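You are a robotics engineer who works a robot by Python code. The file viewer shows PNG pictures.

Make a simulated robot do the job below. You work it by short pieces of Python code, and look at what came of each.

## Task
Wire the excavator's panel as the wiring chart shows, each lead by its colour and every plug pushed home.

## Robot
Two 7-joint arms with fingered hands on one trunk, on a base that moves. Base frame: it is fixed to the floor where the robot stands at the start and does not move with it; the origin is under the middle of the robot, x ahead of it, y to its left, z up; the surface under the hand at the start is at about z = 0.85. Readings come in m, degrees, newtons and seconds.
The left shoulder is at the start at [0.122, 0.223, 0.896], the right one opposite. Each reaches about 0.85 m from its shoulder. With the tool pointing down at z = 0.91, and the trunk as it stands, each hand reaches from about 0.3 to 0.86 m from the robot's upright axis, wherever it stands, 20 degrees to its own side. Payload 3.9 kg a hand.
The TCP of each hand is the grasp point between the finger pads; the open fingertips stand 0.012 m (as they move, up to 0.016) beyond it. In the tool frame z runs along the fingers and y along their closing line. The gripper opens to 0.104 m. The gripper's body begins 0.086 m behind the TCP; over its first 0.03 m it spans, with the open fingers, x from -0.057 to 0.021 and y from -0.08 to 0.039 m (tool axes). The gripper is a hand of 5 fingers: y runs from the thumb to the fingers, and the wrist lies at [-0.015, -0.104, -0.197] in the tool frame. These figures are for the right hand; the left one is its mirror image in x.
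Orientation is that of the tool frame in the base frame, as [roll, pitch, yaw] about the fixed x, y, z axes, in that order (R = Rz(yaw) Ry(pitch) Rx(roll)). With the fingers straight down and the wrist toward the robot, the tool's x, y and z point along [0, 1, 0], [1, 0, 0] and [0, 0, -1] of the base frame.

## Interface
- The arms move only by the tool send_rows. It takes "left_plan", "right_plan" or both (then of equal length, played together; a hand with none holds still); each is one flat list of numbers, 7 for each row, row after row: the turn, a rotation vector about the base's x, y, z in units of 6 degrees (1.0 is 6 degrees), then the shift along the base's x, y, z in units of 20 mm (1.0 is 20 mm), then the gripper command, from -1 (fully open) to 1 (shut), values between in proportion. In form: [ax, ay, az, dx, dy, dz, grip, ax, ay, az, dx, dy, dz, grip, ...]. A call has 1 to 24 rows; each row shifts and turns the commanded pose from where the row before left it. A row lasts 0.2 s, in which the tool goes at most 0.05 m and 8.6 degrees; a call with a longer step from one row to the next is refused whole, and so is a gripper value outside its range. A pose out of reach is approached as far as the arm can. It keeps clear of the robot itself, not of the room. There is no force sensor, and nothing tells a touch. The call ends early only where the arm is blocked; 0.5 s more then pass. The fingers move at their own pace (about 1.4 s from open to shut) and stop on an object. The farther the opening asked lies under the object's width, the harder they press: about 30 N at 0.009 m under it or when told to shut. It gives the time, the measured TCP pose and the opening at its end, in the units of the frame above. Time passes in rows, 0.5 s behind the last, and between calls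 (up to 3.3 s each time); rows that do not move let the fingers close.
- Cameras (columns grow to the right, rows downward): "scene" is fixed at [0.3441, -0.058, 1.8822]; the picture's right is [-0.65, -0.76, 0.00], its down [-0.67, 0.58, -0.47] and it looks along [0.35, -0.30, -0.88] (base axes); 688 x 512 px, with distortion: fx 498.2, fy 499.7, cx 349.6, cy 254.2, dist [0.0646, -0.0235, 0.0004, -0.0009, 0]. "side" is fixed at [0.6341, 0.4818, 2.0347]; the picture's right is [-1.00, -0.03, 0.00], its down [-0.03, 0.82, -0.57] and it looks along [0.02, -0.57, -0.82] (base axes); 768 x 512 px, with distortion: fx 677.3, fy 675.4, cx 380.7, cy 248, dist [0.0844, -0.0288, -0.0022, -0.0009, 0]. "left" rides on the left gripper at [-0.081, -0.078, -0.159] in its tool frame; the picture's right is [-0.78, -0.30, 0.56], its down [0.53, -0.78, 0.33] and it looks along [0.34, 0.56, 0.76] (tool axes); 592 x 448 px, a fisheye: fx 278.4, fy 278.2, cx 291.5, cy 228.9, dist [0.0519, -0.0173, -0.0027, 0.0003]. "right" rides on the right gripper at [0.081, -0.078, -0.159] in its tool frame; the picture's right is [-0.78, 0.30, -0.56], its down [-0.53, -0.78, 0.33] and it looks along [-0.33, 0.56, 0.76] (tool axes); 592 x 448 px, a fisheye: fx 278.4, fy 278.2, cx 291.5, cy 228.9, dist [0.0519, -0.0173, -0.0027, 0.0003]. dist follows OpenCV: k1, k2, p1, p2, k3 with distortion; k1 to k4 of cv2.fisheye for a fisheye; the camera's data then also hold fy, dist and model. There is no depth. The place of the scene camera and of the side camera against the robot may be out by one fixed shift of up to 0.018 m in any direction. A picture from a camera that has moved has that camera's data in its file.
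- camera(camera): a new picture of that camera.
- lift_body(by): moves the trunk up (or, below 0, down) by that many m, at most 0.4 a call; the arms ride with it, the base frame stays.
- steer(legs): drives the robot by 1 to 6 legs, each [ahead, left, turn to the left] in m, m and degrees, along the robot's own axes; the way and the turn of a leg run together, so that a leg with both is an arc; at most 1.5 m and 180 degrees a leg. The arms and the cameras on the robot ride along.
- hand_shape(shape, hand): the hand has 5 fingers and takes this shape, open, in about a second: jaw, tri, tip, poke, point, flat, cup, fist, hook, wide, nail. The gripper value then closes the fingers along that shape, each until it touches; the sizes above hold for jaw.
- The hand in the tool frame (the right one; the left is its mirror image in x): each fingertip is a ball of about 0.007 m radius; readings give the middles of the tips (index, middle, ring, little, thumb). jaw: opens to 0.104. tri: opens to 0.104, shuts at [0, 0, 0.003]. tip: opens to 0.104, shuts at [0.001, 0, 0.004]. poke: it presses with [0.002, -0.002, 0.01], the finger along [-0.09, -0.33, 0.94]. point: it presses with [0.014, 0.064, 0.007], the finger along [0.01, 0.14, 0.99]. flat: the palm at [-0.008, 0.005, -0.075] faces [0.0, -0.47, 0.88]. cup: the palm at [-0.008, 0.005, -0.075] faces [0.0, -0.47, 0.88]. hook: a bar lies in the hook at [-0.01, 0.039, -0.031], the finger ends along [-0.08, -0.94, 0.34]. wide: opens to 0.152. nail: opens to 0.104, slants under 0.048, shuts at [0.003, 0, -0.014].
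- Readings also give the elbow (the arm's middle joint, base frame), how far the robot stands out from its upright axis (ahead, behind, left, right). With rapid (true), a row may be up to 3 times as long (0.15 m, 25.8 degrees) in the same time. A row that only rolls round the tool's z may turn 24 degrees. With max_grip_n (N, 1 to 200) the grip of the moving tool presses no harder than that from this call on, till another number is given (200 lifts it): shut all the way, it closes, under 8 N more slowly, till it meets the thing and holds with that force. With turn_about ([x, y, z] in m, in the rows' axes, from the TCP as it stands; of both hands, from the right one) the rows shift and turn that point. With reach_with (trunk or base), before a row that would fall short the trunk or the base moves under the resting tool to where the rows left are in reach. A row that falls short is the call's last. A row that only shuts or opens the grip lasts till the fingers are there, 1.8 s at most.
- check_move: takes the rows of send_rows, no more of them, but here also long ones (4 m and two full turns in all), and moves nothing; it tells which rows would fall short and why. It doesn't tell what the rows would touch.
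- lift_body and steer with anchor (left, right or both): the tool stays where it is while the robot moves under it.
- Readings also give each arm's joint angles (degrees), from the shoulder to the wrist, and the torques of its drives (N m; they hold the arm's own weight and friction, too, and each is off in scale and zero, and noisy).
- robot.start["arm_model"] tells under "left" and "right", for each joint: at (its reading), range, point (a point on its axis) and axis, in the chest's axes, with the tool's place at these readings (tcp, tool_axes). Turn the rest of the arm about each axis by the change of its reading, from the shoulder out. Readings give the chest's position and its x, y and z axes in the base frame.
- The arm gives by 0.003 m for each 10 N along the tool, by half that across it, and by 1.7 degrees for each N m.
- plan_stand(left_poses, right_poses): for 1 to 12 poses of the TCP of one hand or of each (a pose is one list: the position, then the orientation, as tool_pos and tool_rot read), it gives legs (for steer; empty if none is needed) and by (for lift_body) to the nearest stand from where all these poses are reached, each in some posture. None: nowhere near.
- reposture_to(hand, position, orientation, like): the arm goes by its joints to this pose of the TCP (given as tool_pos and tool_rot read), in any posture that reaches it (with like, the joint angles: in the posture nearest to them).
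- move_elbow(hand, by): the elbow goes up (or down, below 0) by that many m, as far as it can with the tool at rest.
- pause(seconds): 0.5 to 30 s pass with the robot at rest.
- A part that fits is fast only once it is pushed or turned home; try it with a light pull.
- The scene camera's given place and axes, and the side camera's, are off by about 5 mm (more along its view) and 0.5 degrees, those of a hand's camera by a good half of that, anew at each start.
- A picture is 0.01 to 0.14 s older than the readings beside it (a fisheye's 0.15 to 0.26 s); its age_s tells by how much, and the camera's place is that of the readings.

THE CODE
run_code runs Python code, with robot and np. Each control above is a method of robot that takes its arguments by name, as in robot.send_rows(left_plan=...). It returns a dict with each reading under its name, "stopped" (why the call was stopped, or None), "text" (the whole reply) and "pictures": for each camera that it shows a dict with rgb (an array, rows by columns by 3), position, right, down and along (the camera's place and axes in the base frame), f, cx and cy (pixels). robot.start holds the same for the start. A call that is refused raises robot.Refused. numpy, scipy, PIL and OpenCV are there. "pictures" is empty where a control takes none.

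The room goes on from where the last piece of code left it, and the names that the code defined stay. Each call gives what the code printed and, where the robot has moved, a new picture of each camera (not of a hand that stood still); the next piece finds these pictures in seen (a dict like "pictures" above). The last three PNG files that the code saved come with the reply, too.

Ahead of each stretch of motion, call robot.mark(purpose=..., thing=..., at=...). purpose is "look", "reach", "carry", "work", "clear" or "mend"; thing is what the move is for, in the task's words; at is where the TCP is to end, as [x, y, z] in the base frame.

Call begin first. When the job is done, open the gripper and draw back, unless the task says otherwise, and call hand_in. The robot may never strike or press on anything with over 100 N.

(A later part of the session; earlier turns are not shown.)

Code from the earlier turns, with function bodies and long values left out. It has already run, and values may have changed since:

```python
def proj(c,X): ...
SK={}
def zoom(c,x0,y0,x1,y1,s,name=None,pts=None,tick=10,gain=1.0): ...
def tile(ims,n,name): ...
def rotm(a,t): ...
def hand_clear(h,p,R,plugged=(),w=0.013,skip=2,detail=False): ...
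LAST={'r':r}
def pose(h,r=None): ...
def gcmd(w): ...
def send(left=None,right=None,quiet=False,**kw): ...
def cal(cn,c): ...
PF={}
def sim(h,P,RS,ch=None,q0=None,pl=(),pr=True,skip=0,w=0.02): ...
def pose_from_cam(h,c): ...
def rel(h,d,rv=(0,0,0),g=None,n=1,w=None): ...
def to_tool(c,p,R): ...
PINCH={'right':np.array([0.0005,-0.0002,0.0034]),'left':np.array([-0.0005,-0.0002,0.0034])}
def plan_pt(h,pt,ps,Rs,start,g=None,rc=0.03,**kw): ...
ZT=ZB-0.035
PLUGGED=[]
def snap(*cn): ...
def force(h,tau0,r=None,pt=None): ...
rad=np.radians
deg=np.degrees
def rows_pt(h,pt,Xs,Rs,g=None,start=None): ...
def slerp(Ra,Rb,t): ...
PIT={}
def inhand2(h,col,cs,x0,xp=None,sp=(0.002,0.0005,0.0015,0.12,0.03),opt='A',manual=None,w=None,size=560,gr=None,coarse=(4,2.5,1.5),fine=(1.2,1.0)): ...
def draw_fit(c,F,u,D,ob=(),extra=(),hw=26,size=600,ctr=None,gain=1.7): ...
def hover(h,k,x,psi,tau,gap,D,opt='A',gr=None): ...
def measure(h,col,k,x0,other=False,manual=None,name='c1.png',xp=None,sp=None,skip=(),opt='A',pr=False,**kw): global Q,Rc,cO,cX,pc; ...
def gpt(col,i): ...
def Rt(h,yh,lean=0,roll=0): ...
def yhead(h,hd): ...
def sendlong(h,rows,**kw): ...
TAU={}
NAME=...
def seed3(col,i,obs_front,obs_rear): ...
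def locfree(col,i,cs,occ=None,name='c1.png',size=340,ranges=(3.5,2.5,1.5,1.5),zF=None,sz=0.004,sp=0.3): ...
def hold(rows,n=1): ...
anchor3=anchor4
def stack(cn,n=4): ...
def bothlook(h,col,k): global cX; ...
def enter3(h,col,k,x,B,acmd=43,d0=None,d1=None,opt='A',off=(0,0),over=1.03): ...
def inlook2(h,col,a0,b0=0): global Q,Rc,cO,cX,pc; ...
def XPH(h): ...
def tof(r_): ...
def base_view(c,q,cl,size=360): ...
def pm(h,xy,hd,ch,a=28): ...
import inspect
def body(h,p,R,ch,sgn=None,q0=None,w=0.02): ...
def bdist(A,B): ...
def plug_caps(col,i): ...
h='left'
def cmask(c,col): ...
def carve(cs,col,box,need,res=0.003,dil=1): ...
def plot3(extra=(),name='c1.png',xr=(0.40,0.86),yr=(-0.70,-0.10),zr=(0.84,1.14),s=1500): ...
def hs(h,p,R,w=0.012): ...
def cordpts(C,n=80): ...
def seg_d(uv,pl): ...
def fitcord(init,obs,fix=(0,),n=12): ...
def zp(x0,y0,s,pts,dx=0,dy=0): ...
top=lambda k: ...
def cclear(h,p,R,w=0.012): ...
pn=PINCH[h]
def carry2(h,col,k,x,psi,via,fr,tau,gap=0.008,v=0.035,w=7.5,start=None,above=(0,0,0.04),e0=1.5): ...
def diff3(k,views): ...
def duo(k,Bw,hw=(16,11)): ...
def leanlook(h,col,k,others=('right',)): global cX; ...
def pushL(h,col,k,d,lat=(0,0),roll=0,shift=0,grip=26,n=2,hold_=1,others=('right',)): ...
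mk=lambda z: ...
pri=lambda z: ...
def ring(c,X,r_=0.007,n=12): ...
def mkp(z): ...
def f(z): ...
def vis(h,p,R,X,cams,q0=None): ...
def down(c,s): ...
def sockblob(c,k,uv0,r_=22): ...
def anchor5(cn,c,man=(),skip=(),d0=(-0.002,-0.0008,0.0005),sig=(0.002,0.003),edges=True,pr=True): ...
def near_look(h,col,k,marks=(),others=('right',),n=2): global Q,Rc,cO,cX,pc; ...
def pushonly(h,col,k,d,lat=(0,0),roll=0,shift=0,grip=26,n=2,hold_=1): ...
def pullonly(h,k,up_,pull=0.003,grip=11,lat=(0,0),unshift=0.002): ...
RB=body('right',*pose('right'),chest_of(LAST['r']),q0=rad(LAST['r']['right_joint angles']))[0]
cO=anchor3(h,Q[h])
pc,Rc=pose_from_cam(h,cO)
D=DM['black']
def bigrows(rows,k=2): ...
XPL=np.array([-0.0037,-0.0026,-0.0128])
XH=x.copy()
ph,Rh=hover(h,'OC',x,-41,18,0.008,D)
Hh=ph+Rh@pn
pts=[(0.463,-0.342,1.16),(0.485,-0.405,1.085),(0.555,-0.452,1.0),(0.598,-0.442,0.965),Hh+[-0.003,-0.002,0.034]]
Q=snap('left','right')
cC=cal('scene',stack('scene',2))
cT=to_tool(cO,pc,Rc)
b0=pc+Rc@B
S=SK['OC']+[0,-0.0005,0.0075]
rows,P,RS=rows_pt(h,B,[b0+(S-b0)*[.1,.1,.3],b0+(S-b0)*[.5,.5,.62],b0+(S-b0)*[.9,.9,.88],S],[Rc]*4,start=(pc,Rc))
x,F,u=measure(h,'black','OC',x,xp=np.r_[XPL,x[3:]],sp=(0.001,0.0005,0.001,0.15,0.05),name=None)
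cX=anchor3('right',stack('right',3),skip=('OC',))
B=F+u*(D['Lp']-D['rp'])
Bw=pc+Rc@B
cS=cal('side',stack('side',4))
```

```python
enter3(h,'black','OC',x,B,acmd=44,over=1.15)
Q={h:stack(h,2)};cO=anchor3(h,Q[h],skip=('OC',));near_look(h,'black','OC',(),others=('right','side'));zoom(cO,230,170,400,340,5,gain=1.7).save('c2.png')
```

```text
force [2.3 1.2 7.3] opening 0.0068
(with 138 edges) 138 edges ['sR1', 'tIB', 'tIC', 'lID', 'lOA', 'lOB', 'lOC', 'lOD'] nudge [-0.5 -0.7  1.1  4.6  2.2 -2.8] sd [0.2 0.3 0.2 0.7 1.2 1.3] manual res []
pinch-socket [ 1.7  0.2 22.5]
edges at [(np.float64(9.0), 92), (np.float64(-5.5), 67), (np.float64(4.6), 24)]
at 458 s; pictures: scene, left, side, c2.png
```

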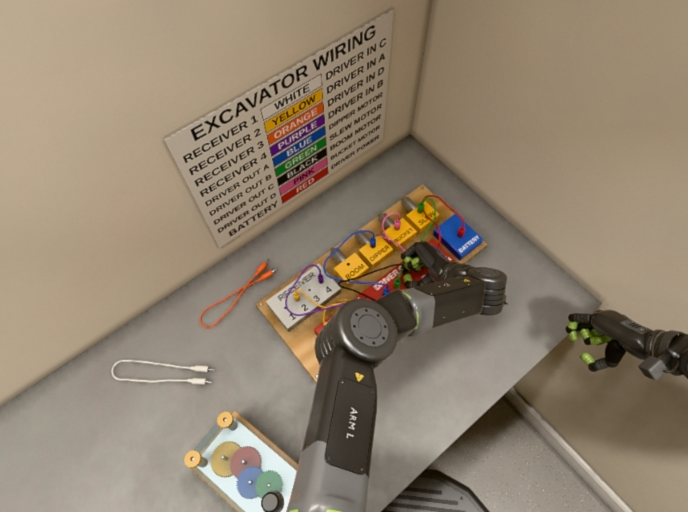

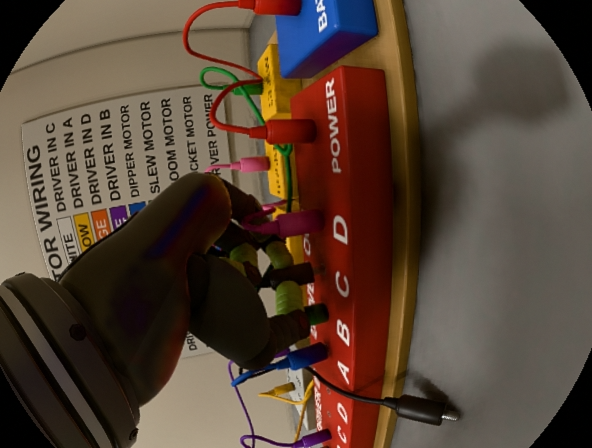

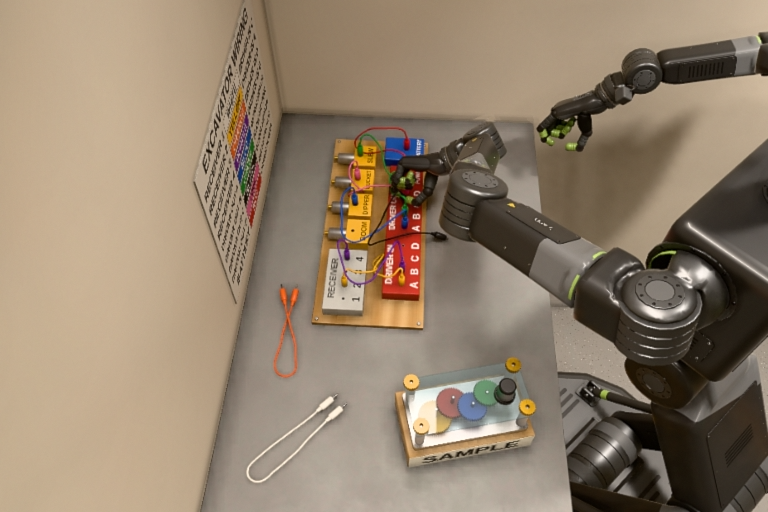

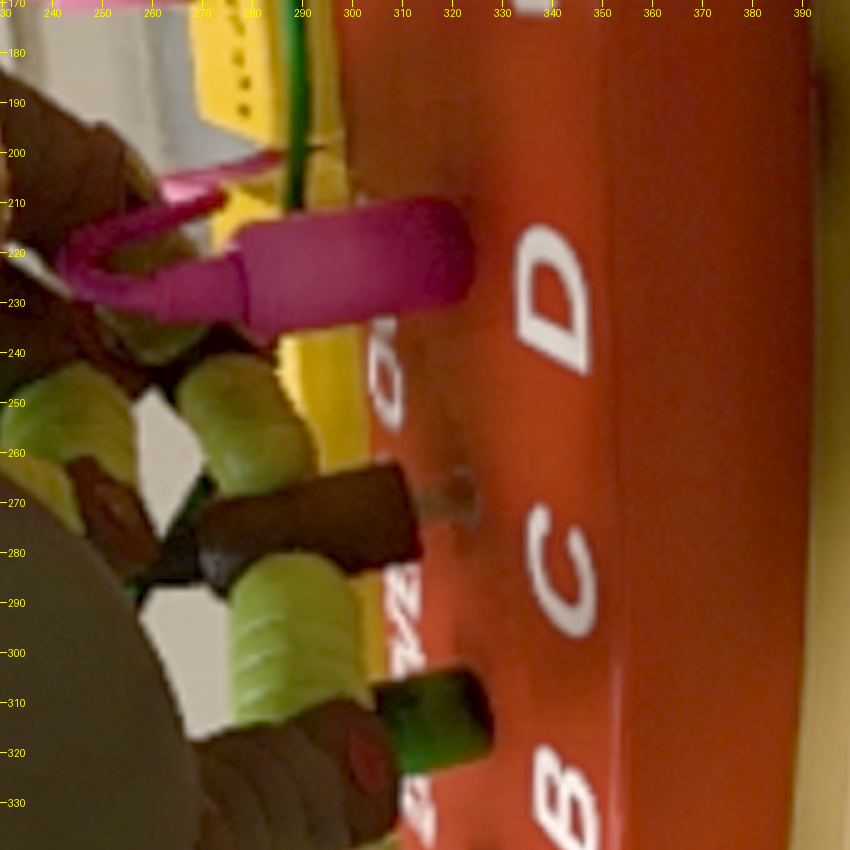

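```python
near_look(h,'black','OC',(),others=('right','side'),n=3)
x2,F,u,OB=inhand2(h,'black',[to_tool(cO,pc,Rc)],np.r_[x[:3],rad(42),0],np.r_[x[:3],rad(42),0],(0.001,0.0005,0.001,0.3,0.05));print(np.round((pc+Rc@F-SK['OC'])*1000,1),Rc@u)
```

```text
137 edges ['sR1', 'tIB', 'tIC', 'lID', 'lOA', 'lOB', 'lOC', 'lOD'] nudge [-0.5 -0.7  1.1  4.6  2.1 -2.8] sd [0.2 0.3 0.2 0.6 1.2 1.3] manual res []
pinch-socket [ 1.7  0.2 22.5]
edges at [(np.float64(8.9), 86), (np.float64(-5.5), 65), (np.float64(4.6), 27)]
pinch [ -2.08  -2.54 -12.66] a,b [36.  -2.6] tip [-23.1   -3.72   2.6 ] [37] rms 0.84
[0.4 0.1 7.8] [-0.133  -0.0613 -0.9892]
at 458 s; pictures: none, as the robot has not moved
```

```python
src=inspect.getsource(near_look).replace("tile(ims,len(ims),'c1.png')","tile(ims,2,'c1.png')");exec(src)
def push3(h,col,k,d,lat=(0,0),back=0.0025,roll=2.5,shift=0.002,grip=28,n=5,hold_=2):
    p_,R_=pose(h);Y=R_[:,1]*[1,1,0];Y/=np.linalg.norm(Y);ax=np.cross(Y,[0,0,1.]);X=p_+R_@PINCH[h];f=np.arange(1,n+1)/n;l=np.minimum(1,f*(1.6 if n<4 else 3));bk=np.array([Y[1],-Y[0],0])*(1 if h=='left' else -1)
    rows,P,RS=rows_pt(h,PINCH[h],[X+np.r_[lat,0]*l_+bk*back*min(1,f_*1.3)+(np.array([0,0,-d])-Y*shift)*f_ for f_,l_ in zip(f,l)],[rotm(ax,rad(roll)*f_)@R_ for f_ in f],start=(p_,R_))
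    robot.mark(purpose='work',thing='%s plug: push home in %s'%(col,NAME[k]),at=list(map(float,P[-1])))
    r=send(**{h:hold(rows,hold_)},max_grip_n=grip,quiet=True);print('force',force(h,TAU[h])[0],'opening',r[h+'_opening'],'tips',r[h+'_fingertips'][0],r[h+'_fingertips'][4],r['stopped'],'moved',np.round((pose(h)[0]+pose(h)[1]@PINCH[h]-X)*1000,1))
push3(h,'black','OC',0.001,(-0.003,-0.0015),back=0,roll=0,shift=0,grip=26,n=2,hold_=1)
near_look(h,'black','OC',(),others=('right','side'))
x2,F,u,OB=inhand2(h,'black',[to_tool(cO,pc,Rc)],x2,np.r_[x2[:3],rad(42),0],(0.001,0.0005,0.001,0.3,0.05));print(np.round((pc+Rc@F-SK['OC'])*1000,1),Rc@u)
```

```text
force [3.  2.7 7.8] opening 0.0057 tips [-0.0016, 0.0094, -0.0129] [-0.0008, -0.012, -0.0145] None moved [-1.1 -1.8 -0.8]
140 edges ['sR1', 'tIB', 'tIC', 'lID', 'lOA', 'lOB', 'lOC', 'lOD'] nudge [-1.5 -1.2 -0.2 -1.1  2.2 -1.9] sd [0.2 0.3 0.2 0.6 1.2 1.3] manual res []
pinch-socket [-0.6 -1.5 21.4]
edges at [(np.float64(7.8), 83), (np.float64(-5.4), 62), (np.float64(6.2), 20)]
pinch [ -0.95  -2.5  -12.95] a,b [44.6  0.6] tip [-19.46  -2.22   5.3 ] [35] rms 0.71
[0.7 0.  7.5] [ 0.0078  0.0131 -0.9999]
at 459 s; pictures: scene, side, c1.png
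```

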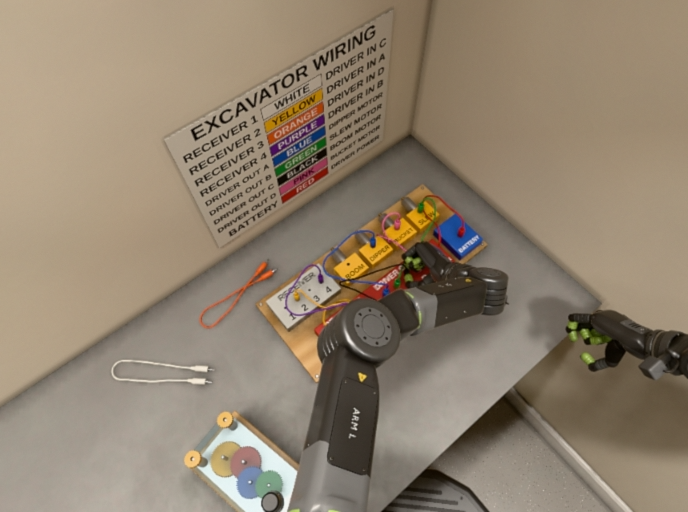

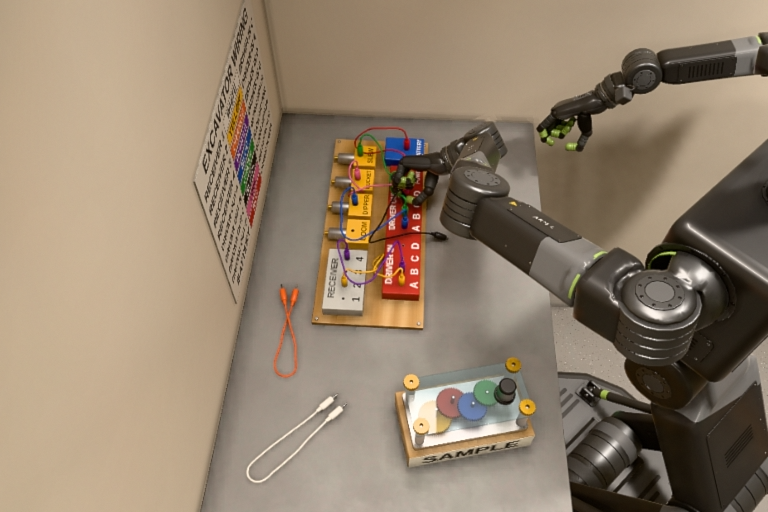

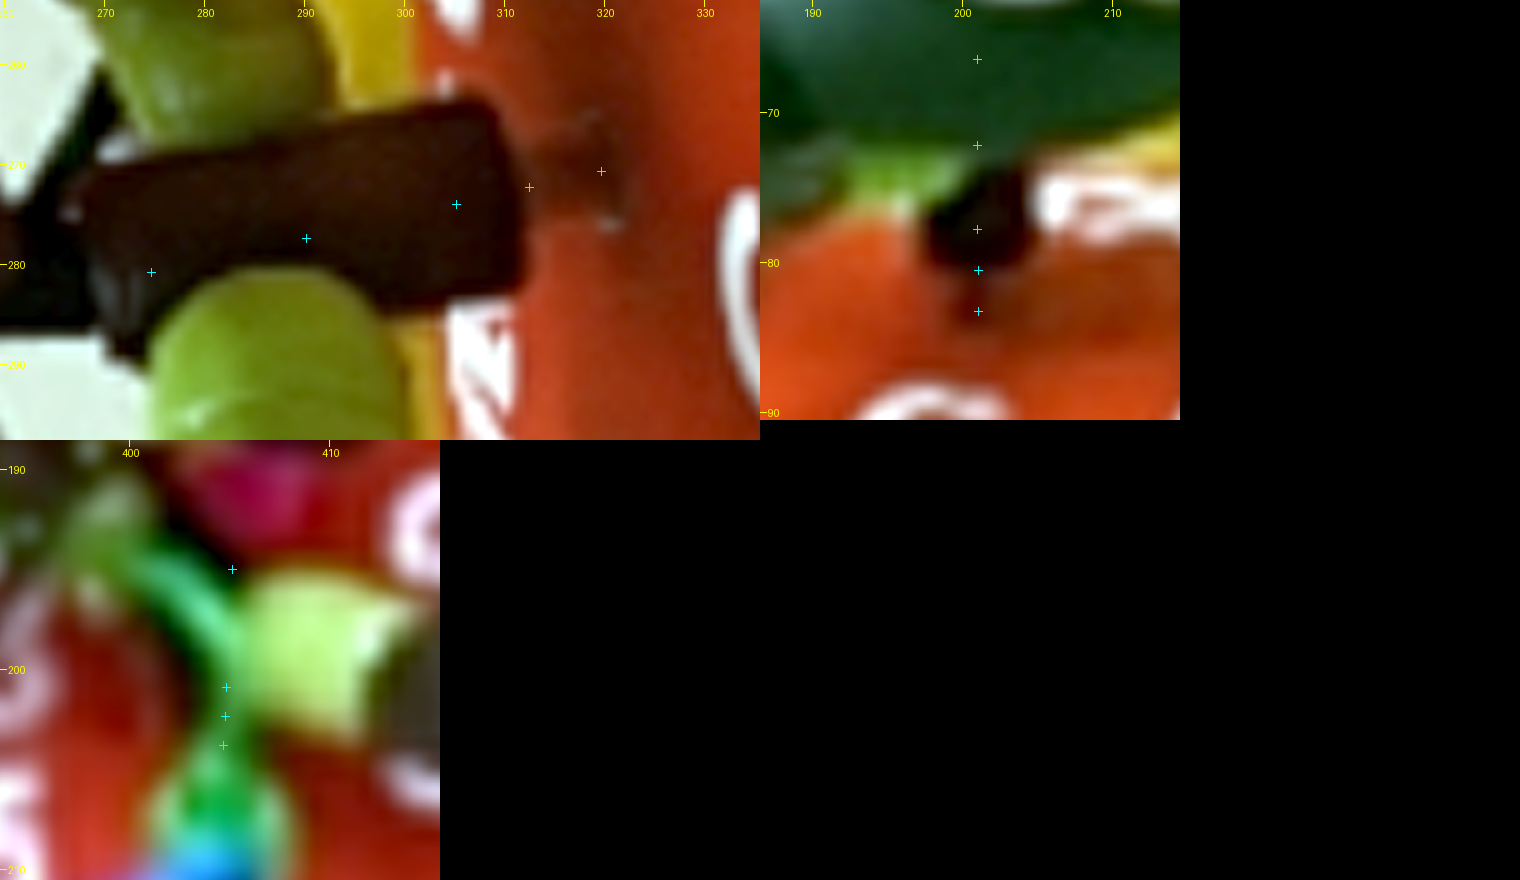

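```python
push3(h,'black','OC',0.0165,back=0.002,roll=2.5,shift=0.002,grip=29,n=5,hold_=2)
near_look(h,'black','OC',(),others=('right',));zoom(cO,230,170,400,340,5,gain=1.7).save('c2.png')
```

```text
force [ 2.8  3.8 23.2] opening 0.0056 tips [-0.0036, 0.0101, -0.0118] [0.0007, -0.0121, -0.0161] None moved [-3.8 -1.2 -7.5]
123 edges ['sR1', 'lR3', 'lID', 'lOA', 'lOB', 'lOC', 'lOD', 'l0PW'] nudge [-1.7 -1.6  1.1 -0.9  0.7 -4.2] sd [0.2 0.3 0.2 0.6 1.3 1. ] manual res []
pinch-socket [-4.2 -2.7 13. ]
edges at [(np.float64(-4.1), 93), (np.float64(0.5), 46), (np.float64(10.2), 31)]
at 461 s; pictures: scene, left, side, c1.png, c2.png
```

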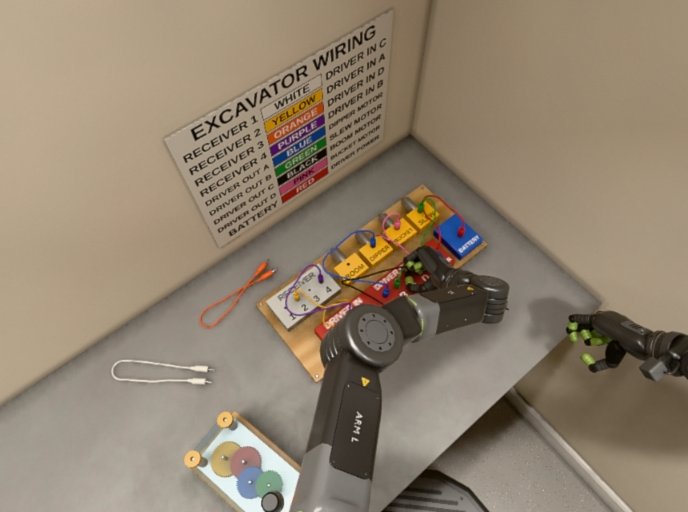

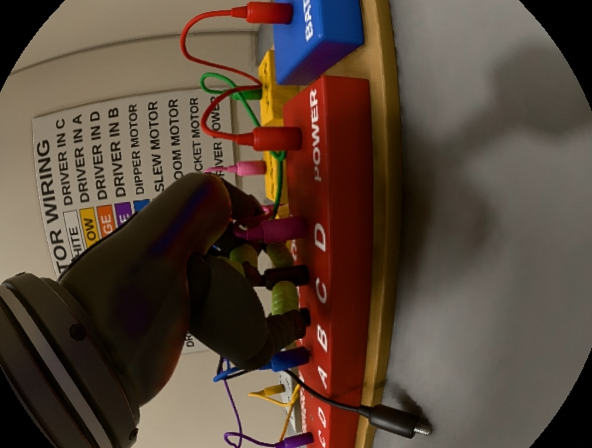

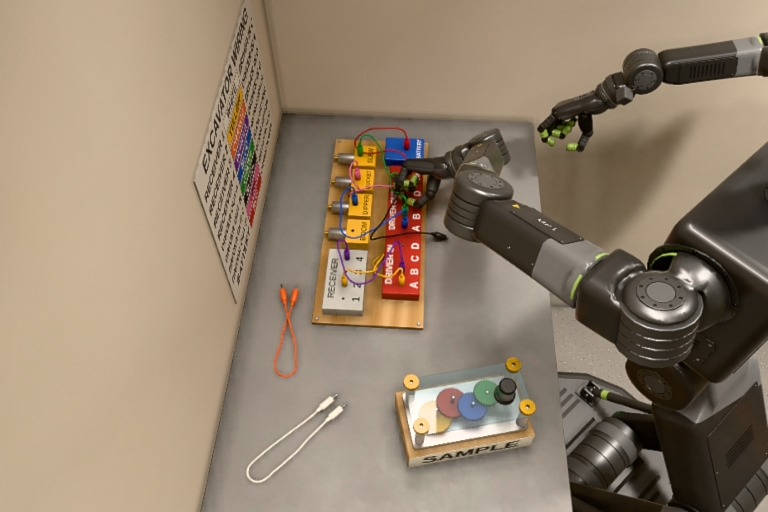

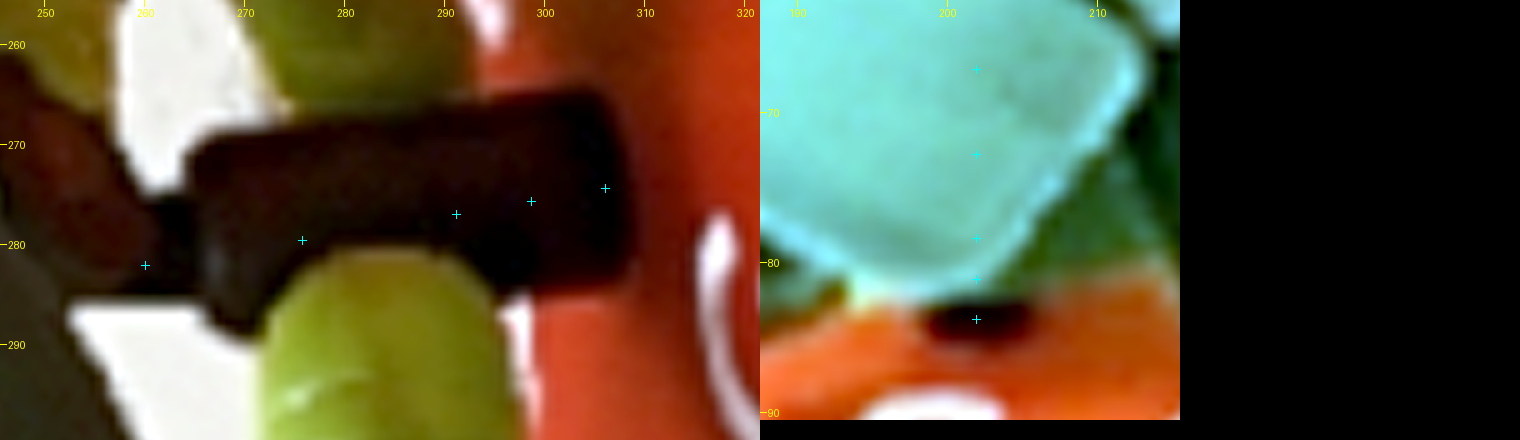

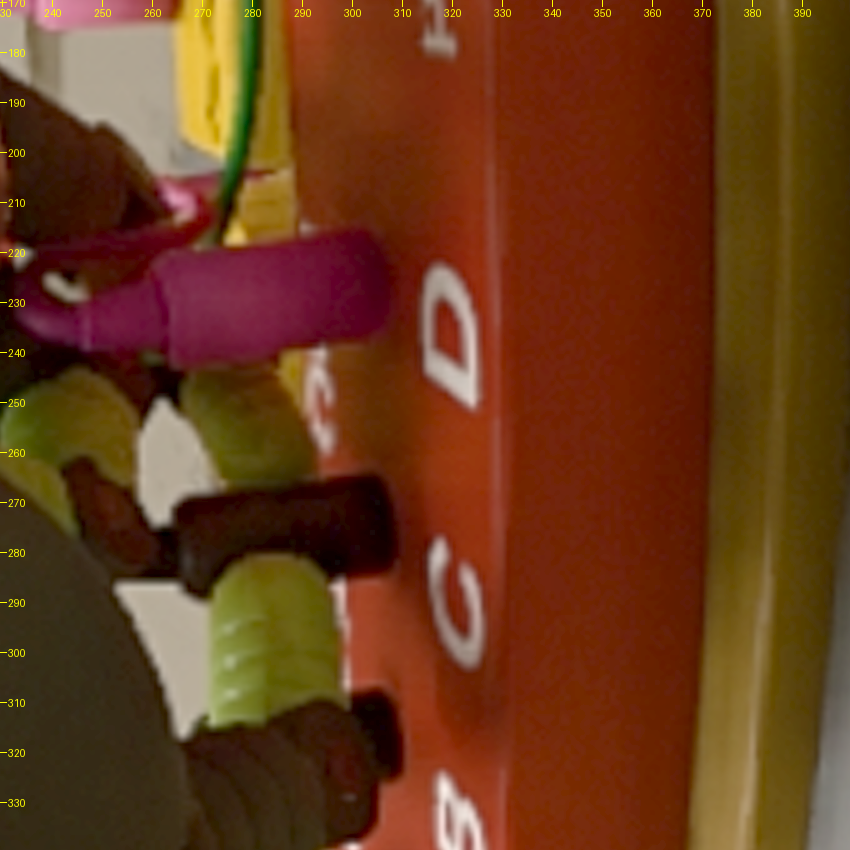

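```python
PLUGGED.append('OC')
pullonly(h,'OC',0.0115,lat=(0.0018,0.002))
near_look(h,'black','OC',(),others=());cX=anchor3('right',stack('right',3),skip=('OC',));cS=cal('side',stack('side',3))
tile([zoom(cO,350,385,450,448,6,gain=1.6),zoom(cX,120,100,170,150,8,gain=1.4),zoom(cS,420,220,460,255,11,gain=1.5)],3,'c2.png')
tile([zoom(cS,335,160,445,260,8,gain=1.4)],1,'c3.png')
```

```text
pull [ 1.  -0.1 -1.2] [0.8 0.1 1.8]
123 edges ['sR1', 'lR3', 'sIC', 'lID', 'lOA', 'lOB', 'lOC', 'lOD', 'l0PW'] nudge [-1.8 -1.9  0.2 -2.2  3.5 -3.4] sd [0.2 0.3 0.2 0.6 1.3 1.1] manual res []
pinch-socket [-3.8 -2.6 15.2]
edges at [(np.float64(-4.7), 77), (np.float64(0.4), 57), (np.float64(9.9), 31)]
(with 230 edges)
at 462 s; pictures: scene, left, side, c1.png, c2.png, c3.png
```

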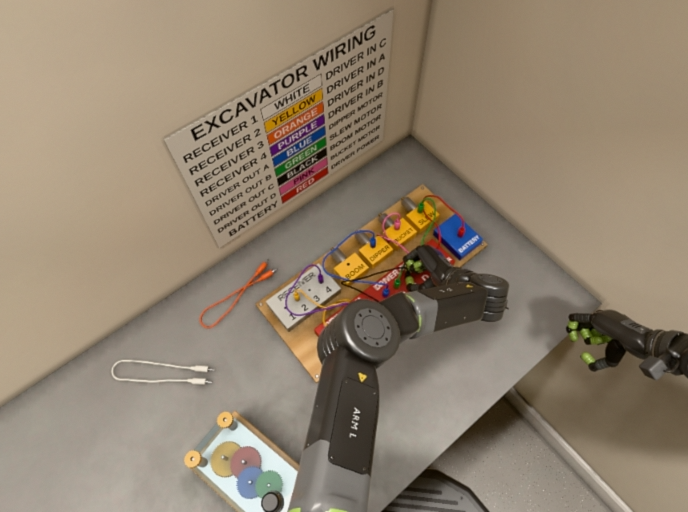

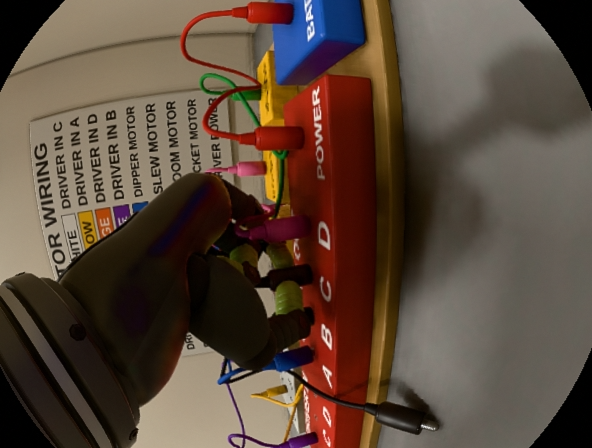

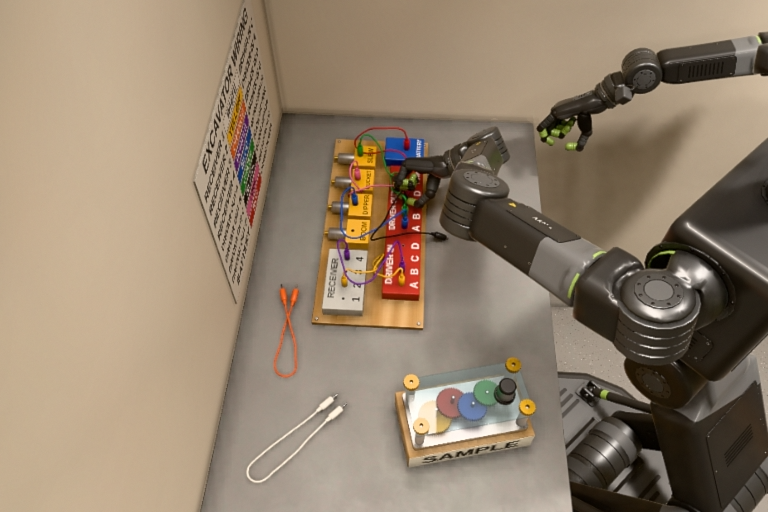

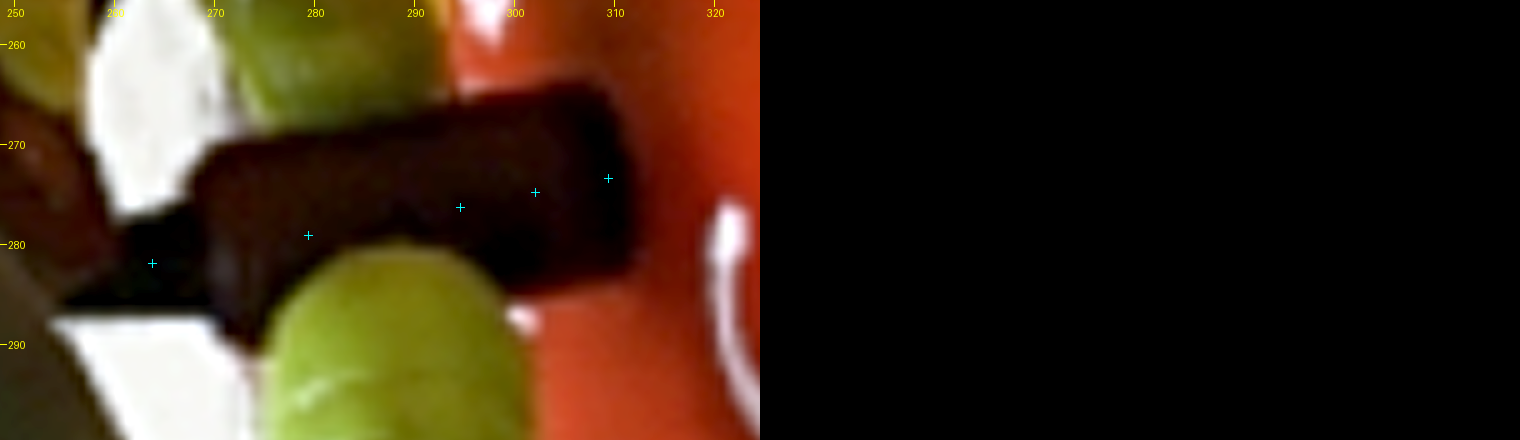

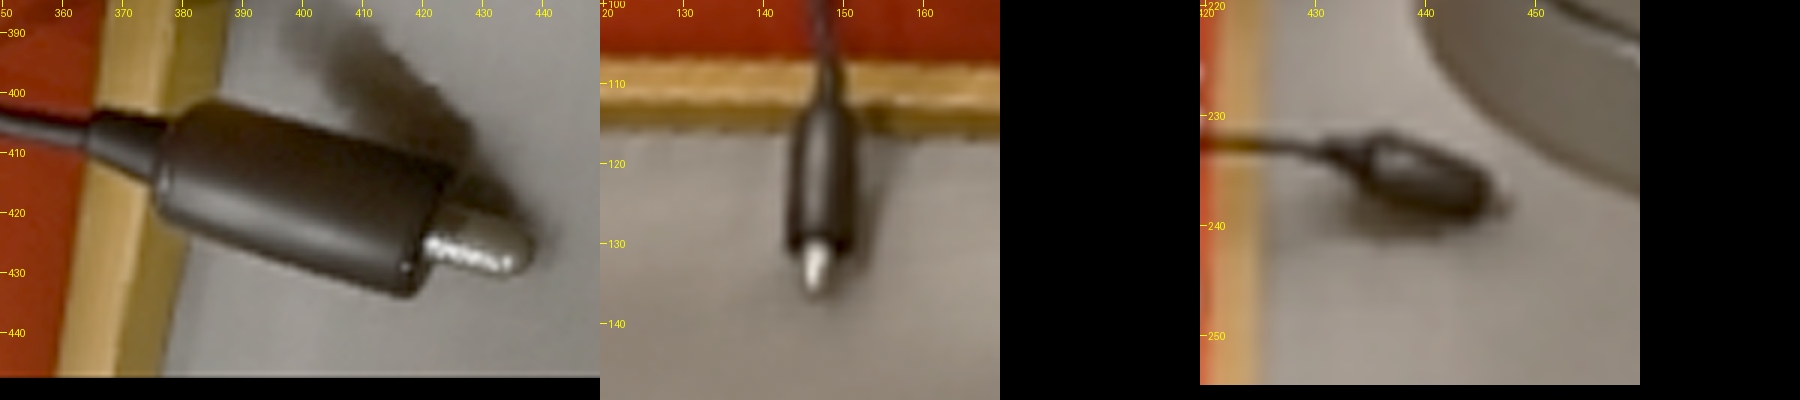

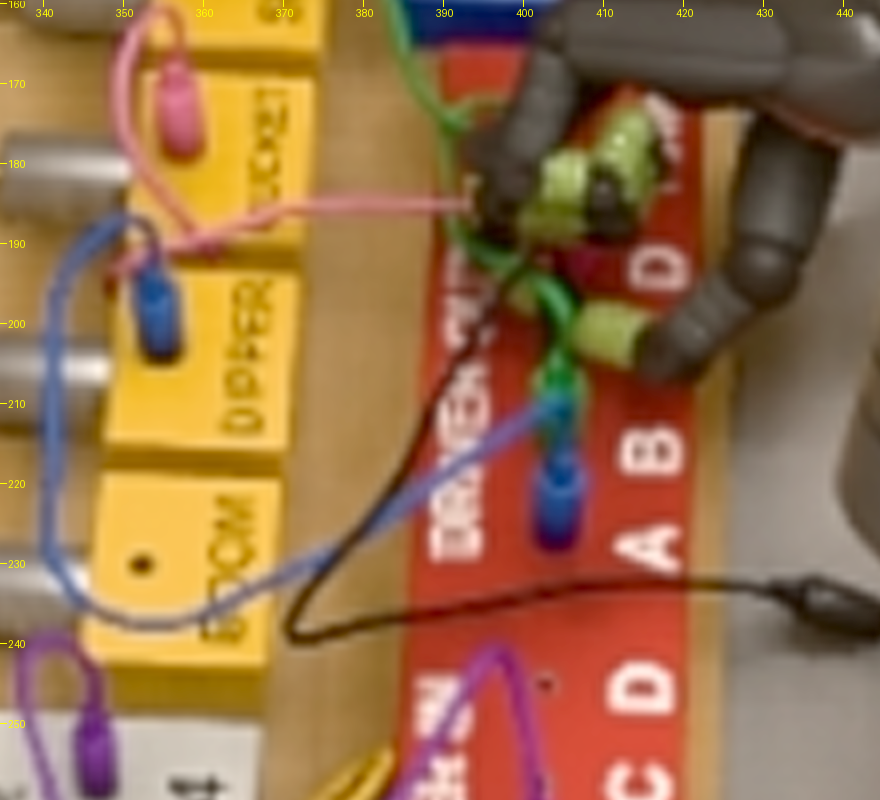

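```python
seed3('black',1,[(cO,(420.5,423.5)),(cX,(146.7,129.5)),(cS,(445,237))],[(cO,(379,411.5)),(cX,(147.7,114.5)),(cS,(435,234.3))])
ims=locfree('black',1,[cO,cX,cS],name='c1.png',size=400)
r=send(left=rel(h,[0,0,0.002],n=1),quiet=True);print('pull',force(h,TAU[h])[0])
g=gcmd(0.018)
rows=np.r_[rel(h,[0,0,0],g=g),rel(h,[0.001,0.001,0.010],g=g),rel(h,[-0.001,0,0.018],g=g),rel(h,[-0.007,-0.001,0.018],g=g),rel(h,[-0.018,0.0,0.014],g=g),rel(h,[-0.014,0.004,0.004],g=g)]
robot.mark(purpose='clear',thing='black plug in driver out C',at=list(map(float,pc+rows[:,3:6].sum(0)*0.02)))
r=send(left=rows)
Q=snap(h,'right');cS=cal('side',stack('side',2));zoom(cS,335,140,445,260,7,gain=1.4).save('c3.png');zoom(Q[h],230,100,450,448,3,gain=1.5).save('c2.png')
```

```text
[ 0.526  -0.3691  0.8578] -171.99928346621954 -29.42010316369003 0.025221312597533057
black 1 [ 0.5267 -0.3689  0.8561] [-172.6  -33.1] moved [ 0.7  0.2 -1.7] [46, 47, 44] rms 0.72 pin over table -1.7
pull [-0.1 -1.6 -5.1]
t 464.5 stopped: None chest [0.1117, -0.0834, 1.2617] base [0.1312, -0.1003, -45.7]
left [0.584, -0.4237, 0.9633] [177.6, -46.4, 50.9] open 0.0189 
   q [85.2, 2.2, -112.6, 72.4, 43.5, -99.4, 66.5] elbow [0.5203, -0.1922, 1.2252] 
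   tips [-0.0037, 0.0159, -0.0138] [-0.002, -0.0189, -0.0158] tau [17.74, 0.04, 5.0, -0.39, -0.67, -0.59, 0.11]
at 465 s; pictures: scene, left, side, c1.png, c3.png, c2.png
```

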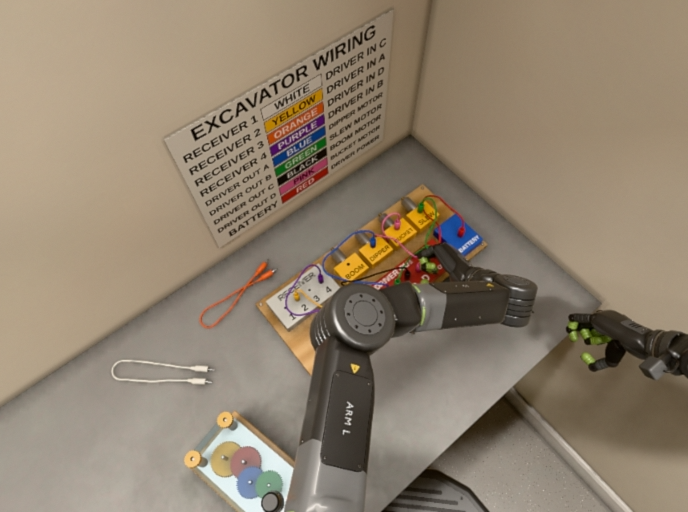

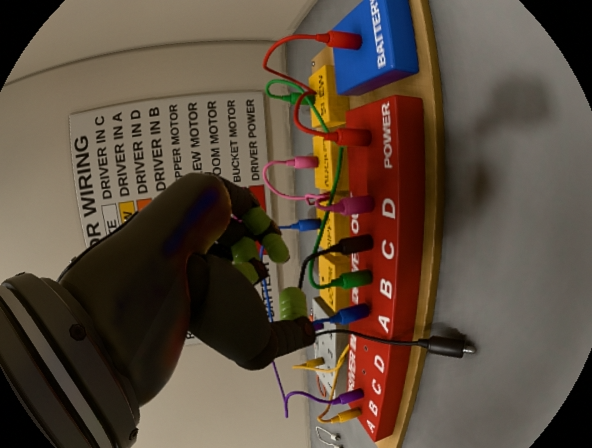

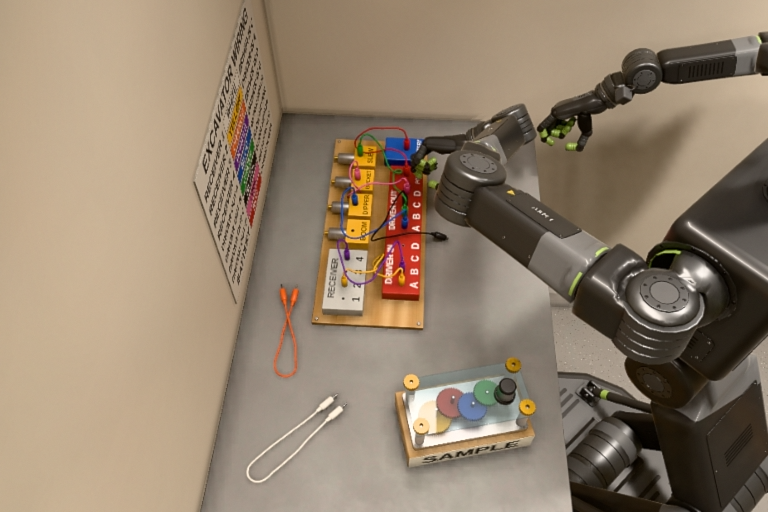

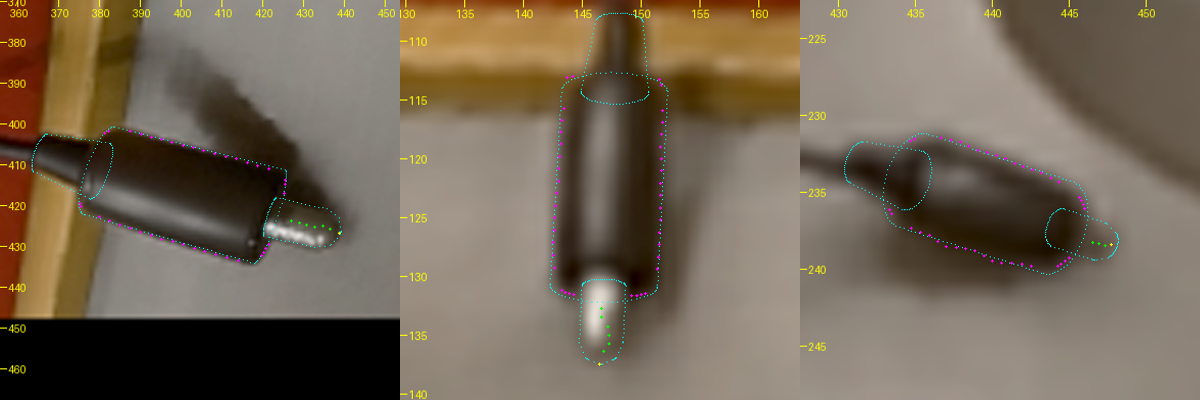

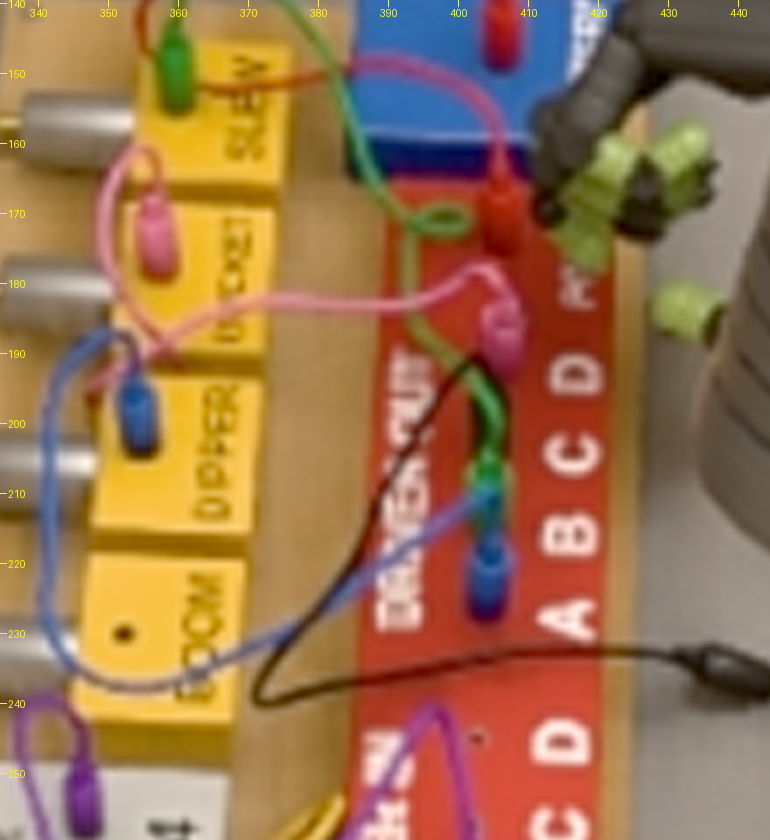

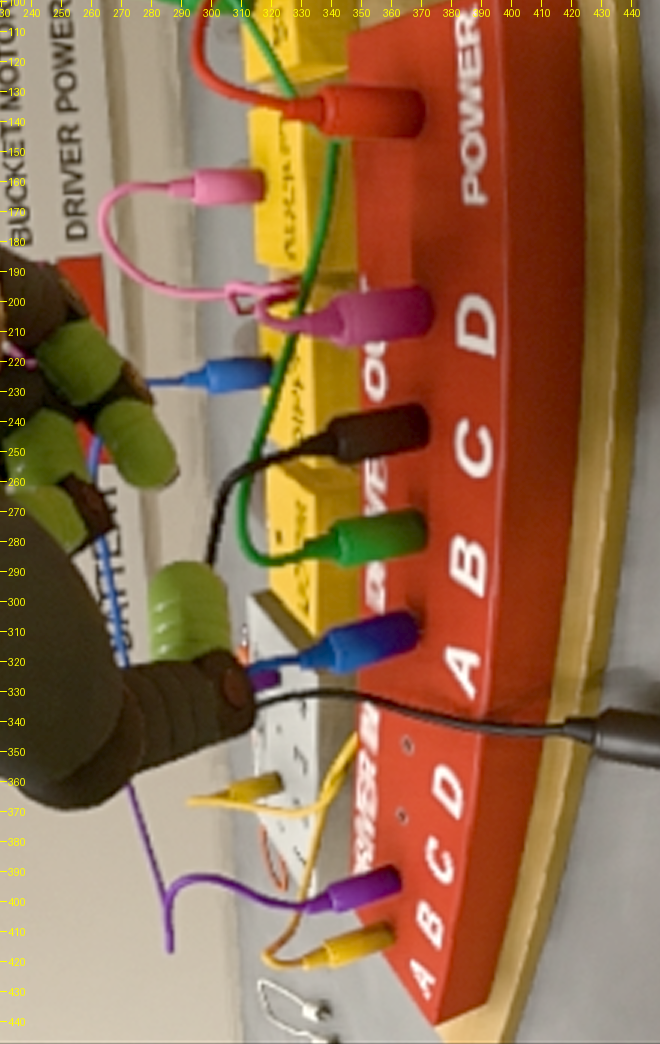

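```python
cO=anchor3(h,stack(h,2));pc,Rc=pose_from_cam(h,cO);cX=anchor3('right',stack('right',2));cS=cal('side',stack('side',3));cC=cal('scene',stack('scene',3));print(np.round(cO['nudge']*1000,1))
locfree('black',1,[cO,cX,cS],name=None,sz=0.0005,zF=ZT+0.0065)
G=gpt('black',1)
for a in(22,26,30,34):
    R=Rt(h,yhead(h,PF['black',1][1]),a+deg(PIT['black',1]));print(a,hand_clear(h,G-R@pn,R,PLUGGED,0.023,2,True))
zoom(cX,60,0,240,100,7,gain=1.4).save('c1.png');zoom(cS,325,175,425,300,8,gain=1.4).save('c2.png');zoom(cC,275,215,405,335,8,gain=1.4).save('c3.png')
```

```text
(with 261 edges) [ 2.7 -2.5 -0.6  1.5  1.7 -0.4]
black 1 [ 0.5271 -0.3688  0.8558] [-173.9  -34.5] moved [ 0.4  0.1 -0.2] [46, 46, 44] rms 0.75 pin over table -2.1
22 {'table': (11.4, 6), 'board': (20.1, 2), 'blocks': (11.1, 13), 'plugs': (22.6, 26)}
26 {'table': (11.4, 6), 'board': (19.6, 2), 'blocks': (8.3, 13), 'plugs': (18.7, 26)}
30 {'table': (11.3, 6), 'board': (19.2, 2), 'blocks': (5.4, 13), 'plugs': (15.0, 26)}
34 {'table': (11.2, 6), 'board': (18.7, 2), 'blocks': (2.5, 13), 'plugs': (11.6, 19)}
at 465 s; pictures: c1.png, c2.png, c3.png
```

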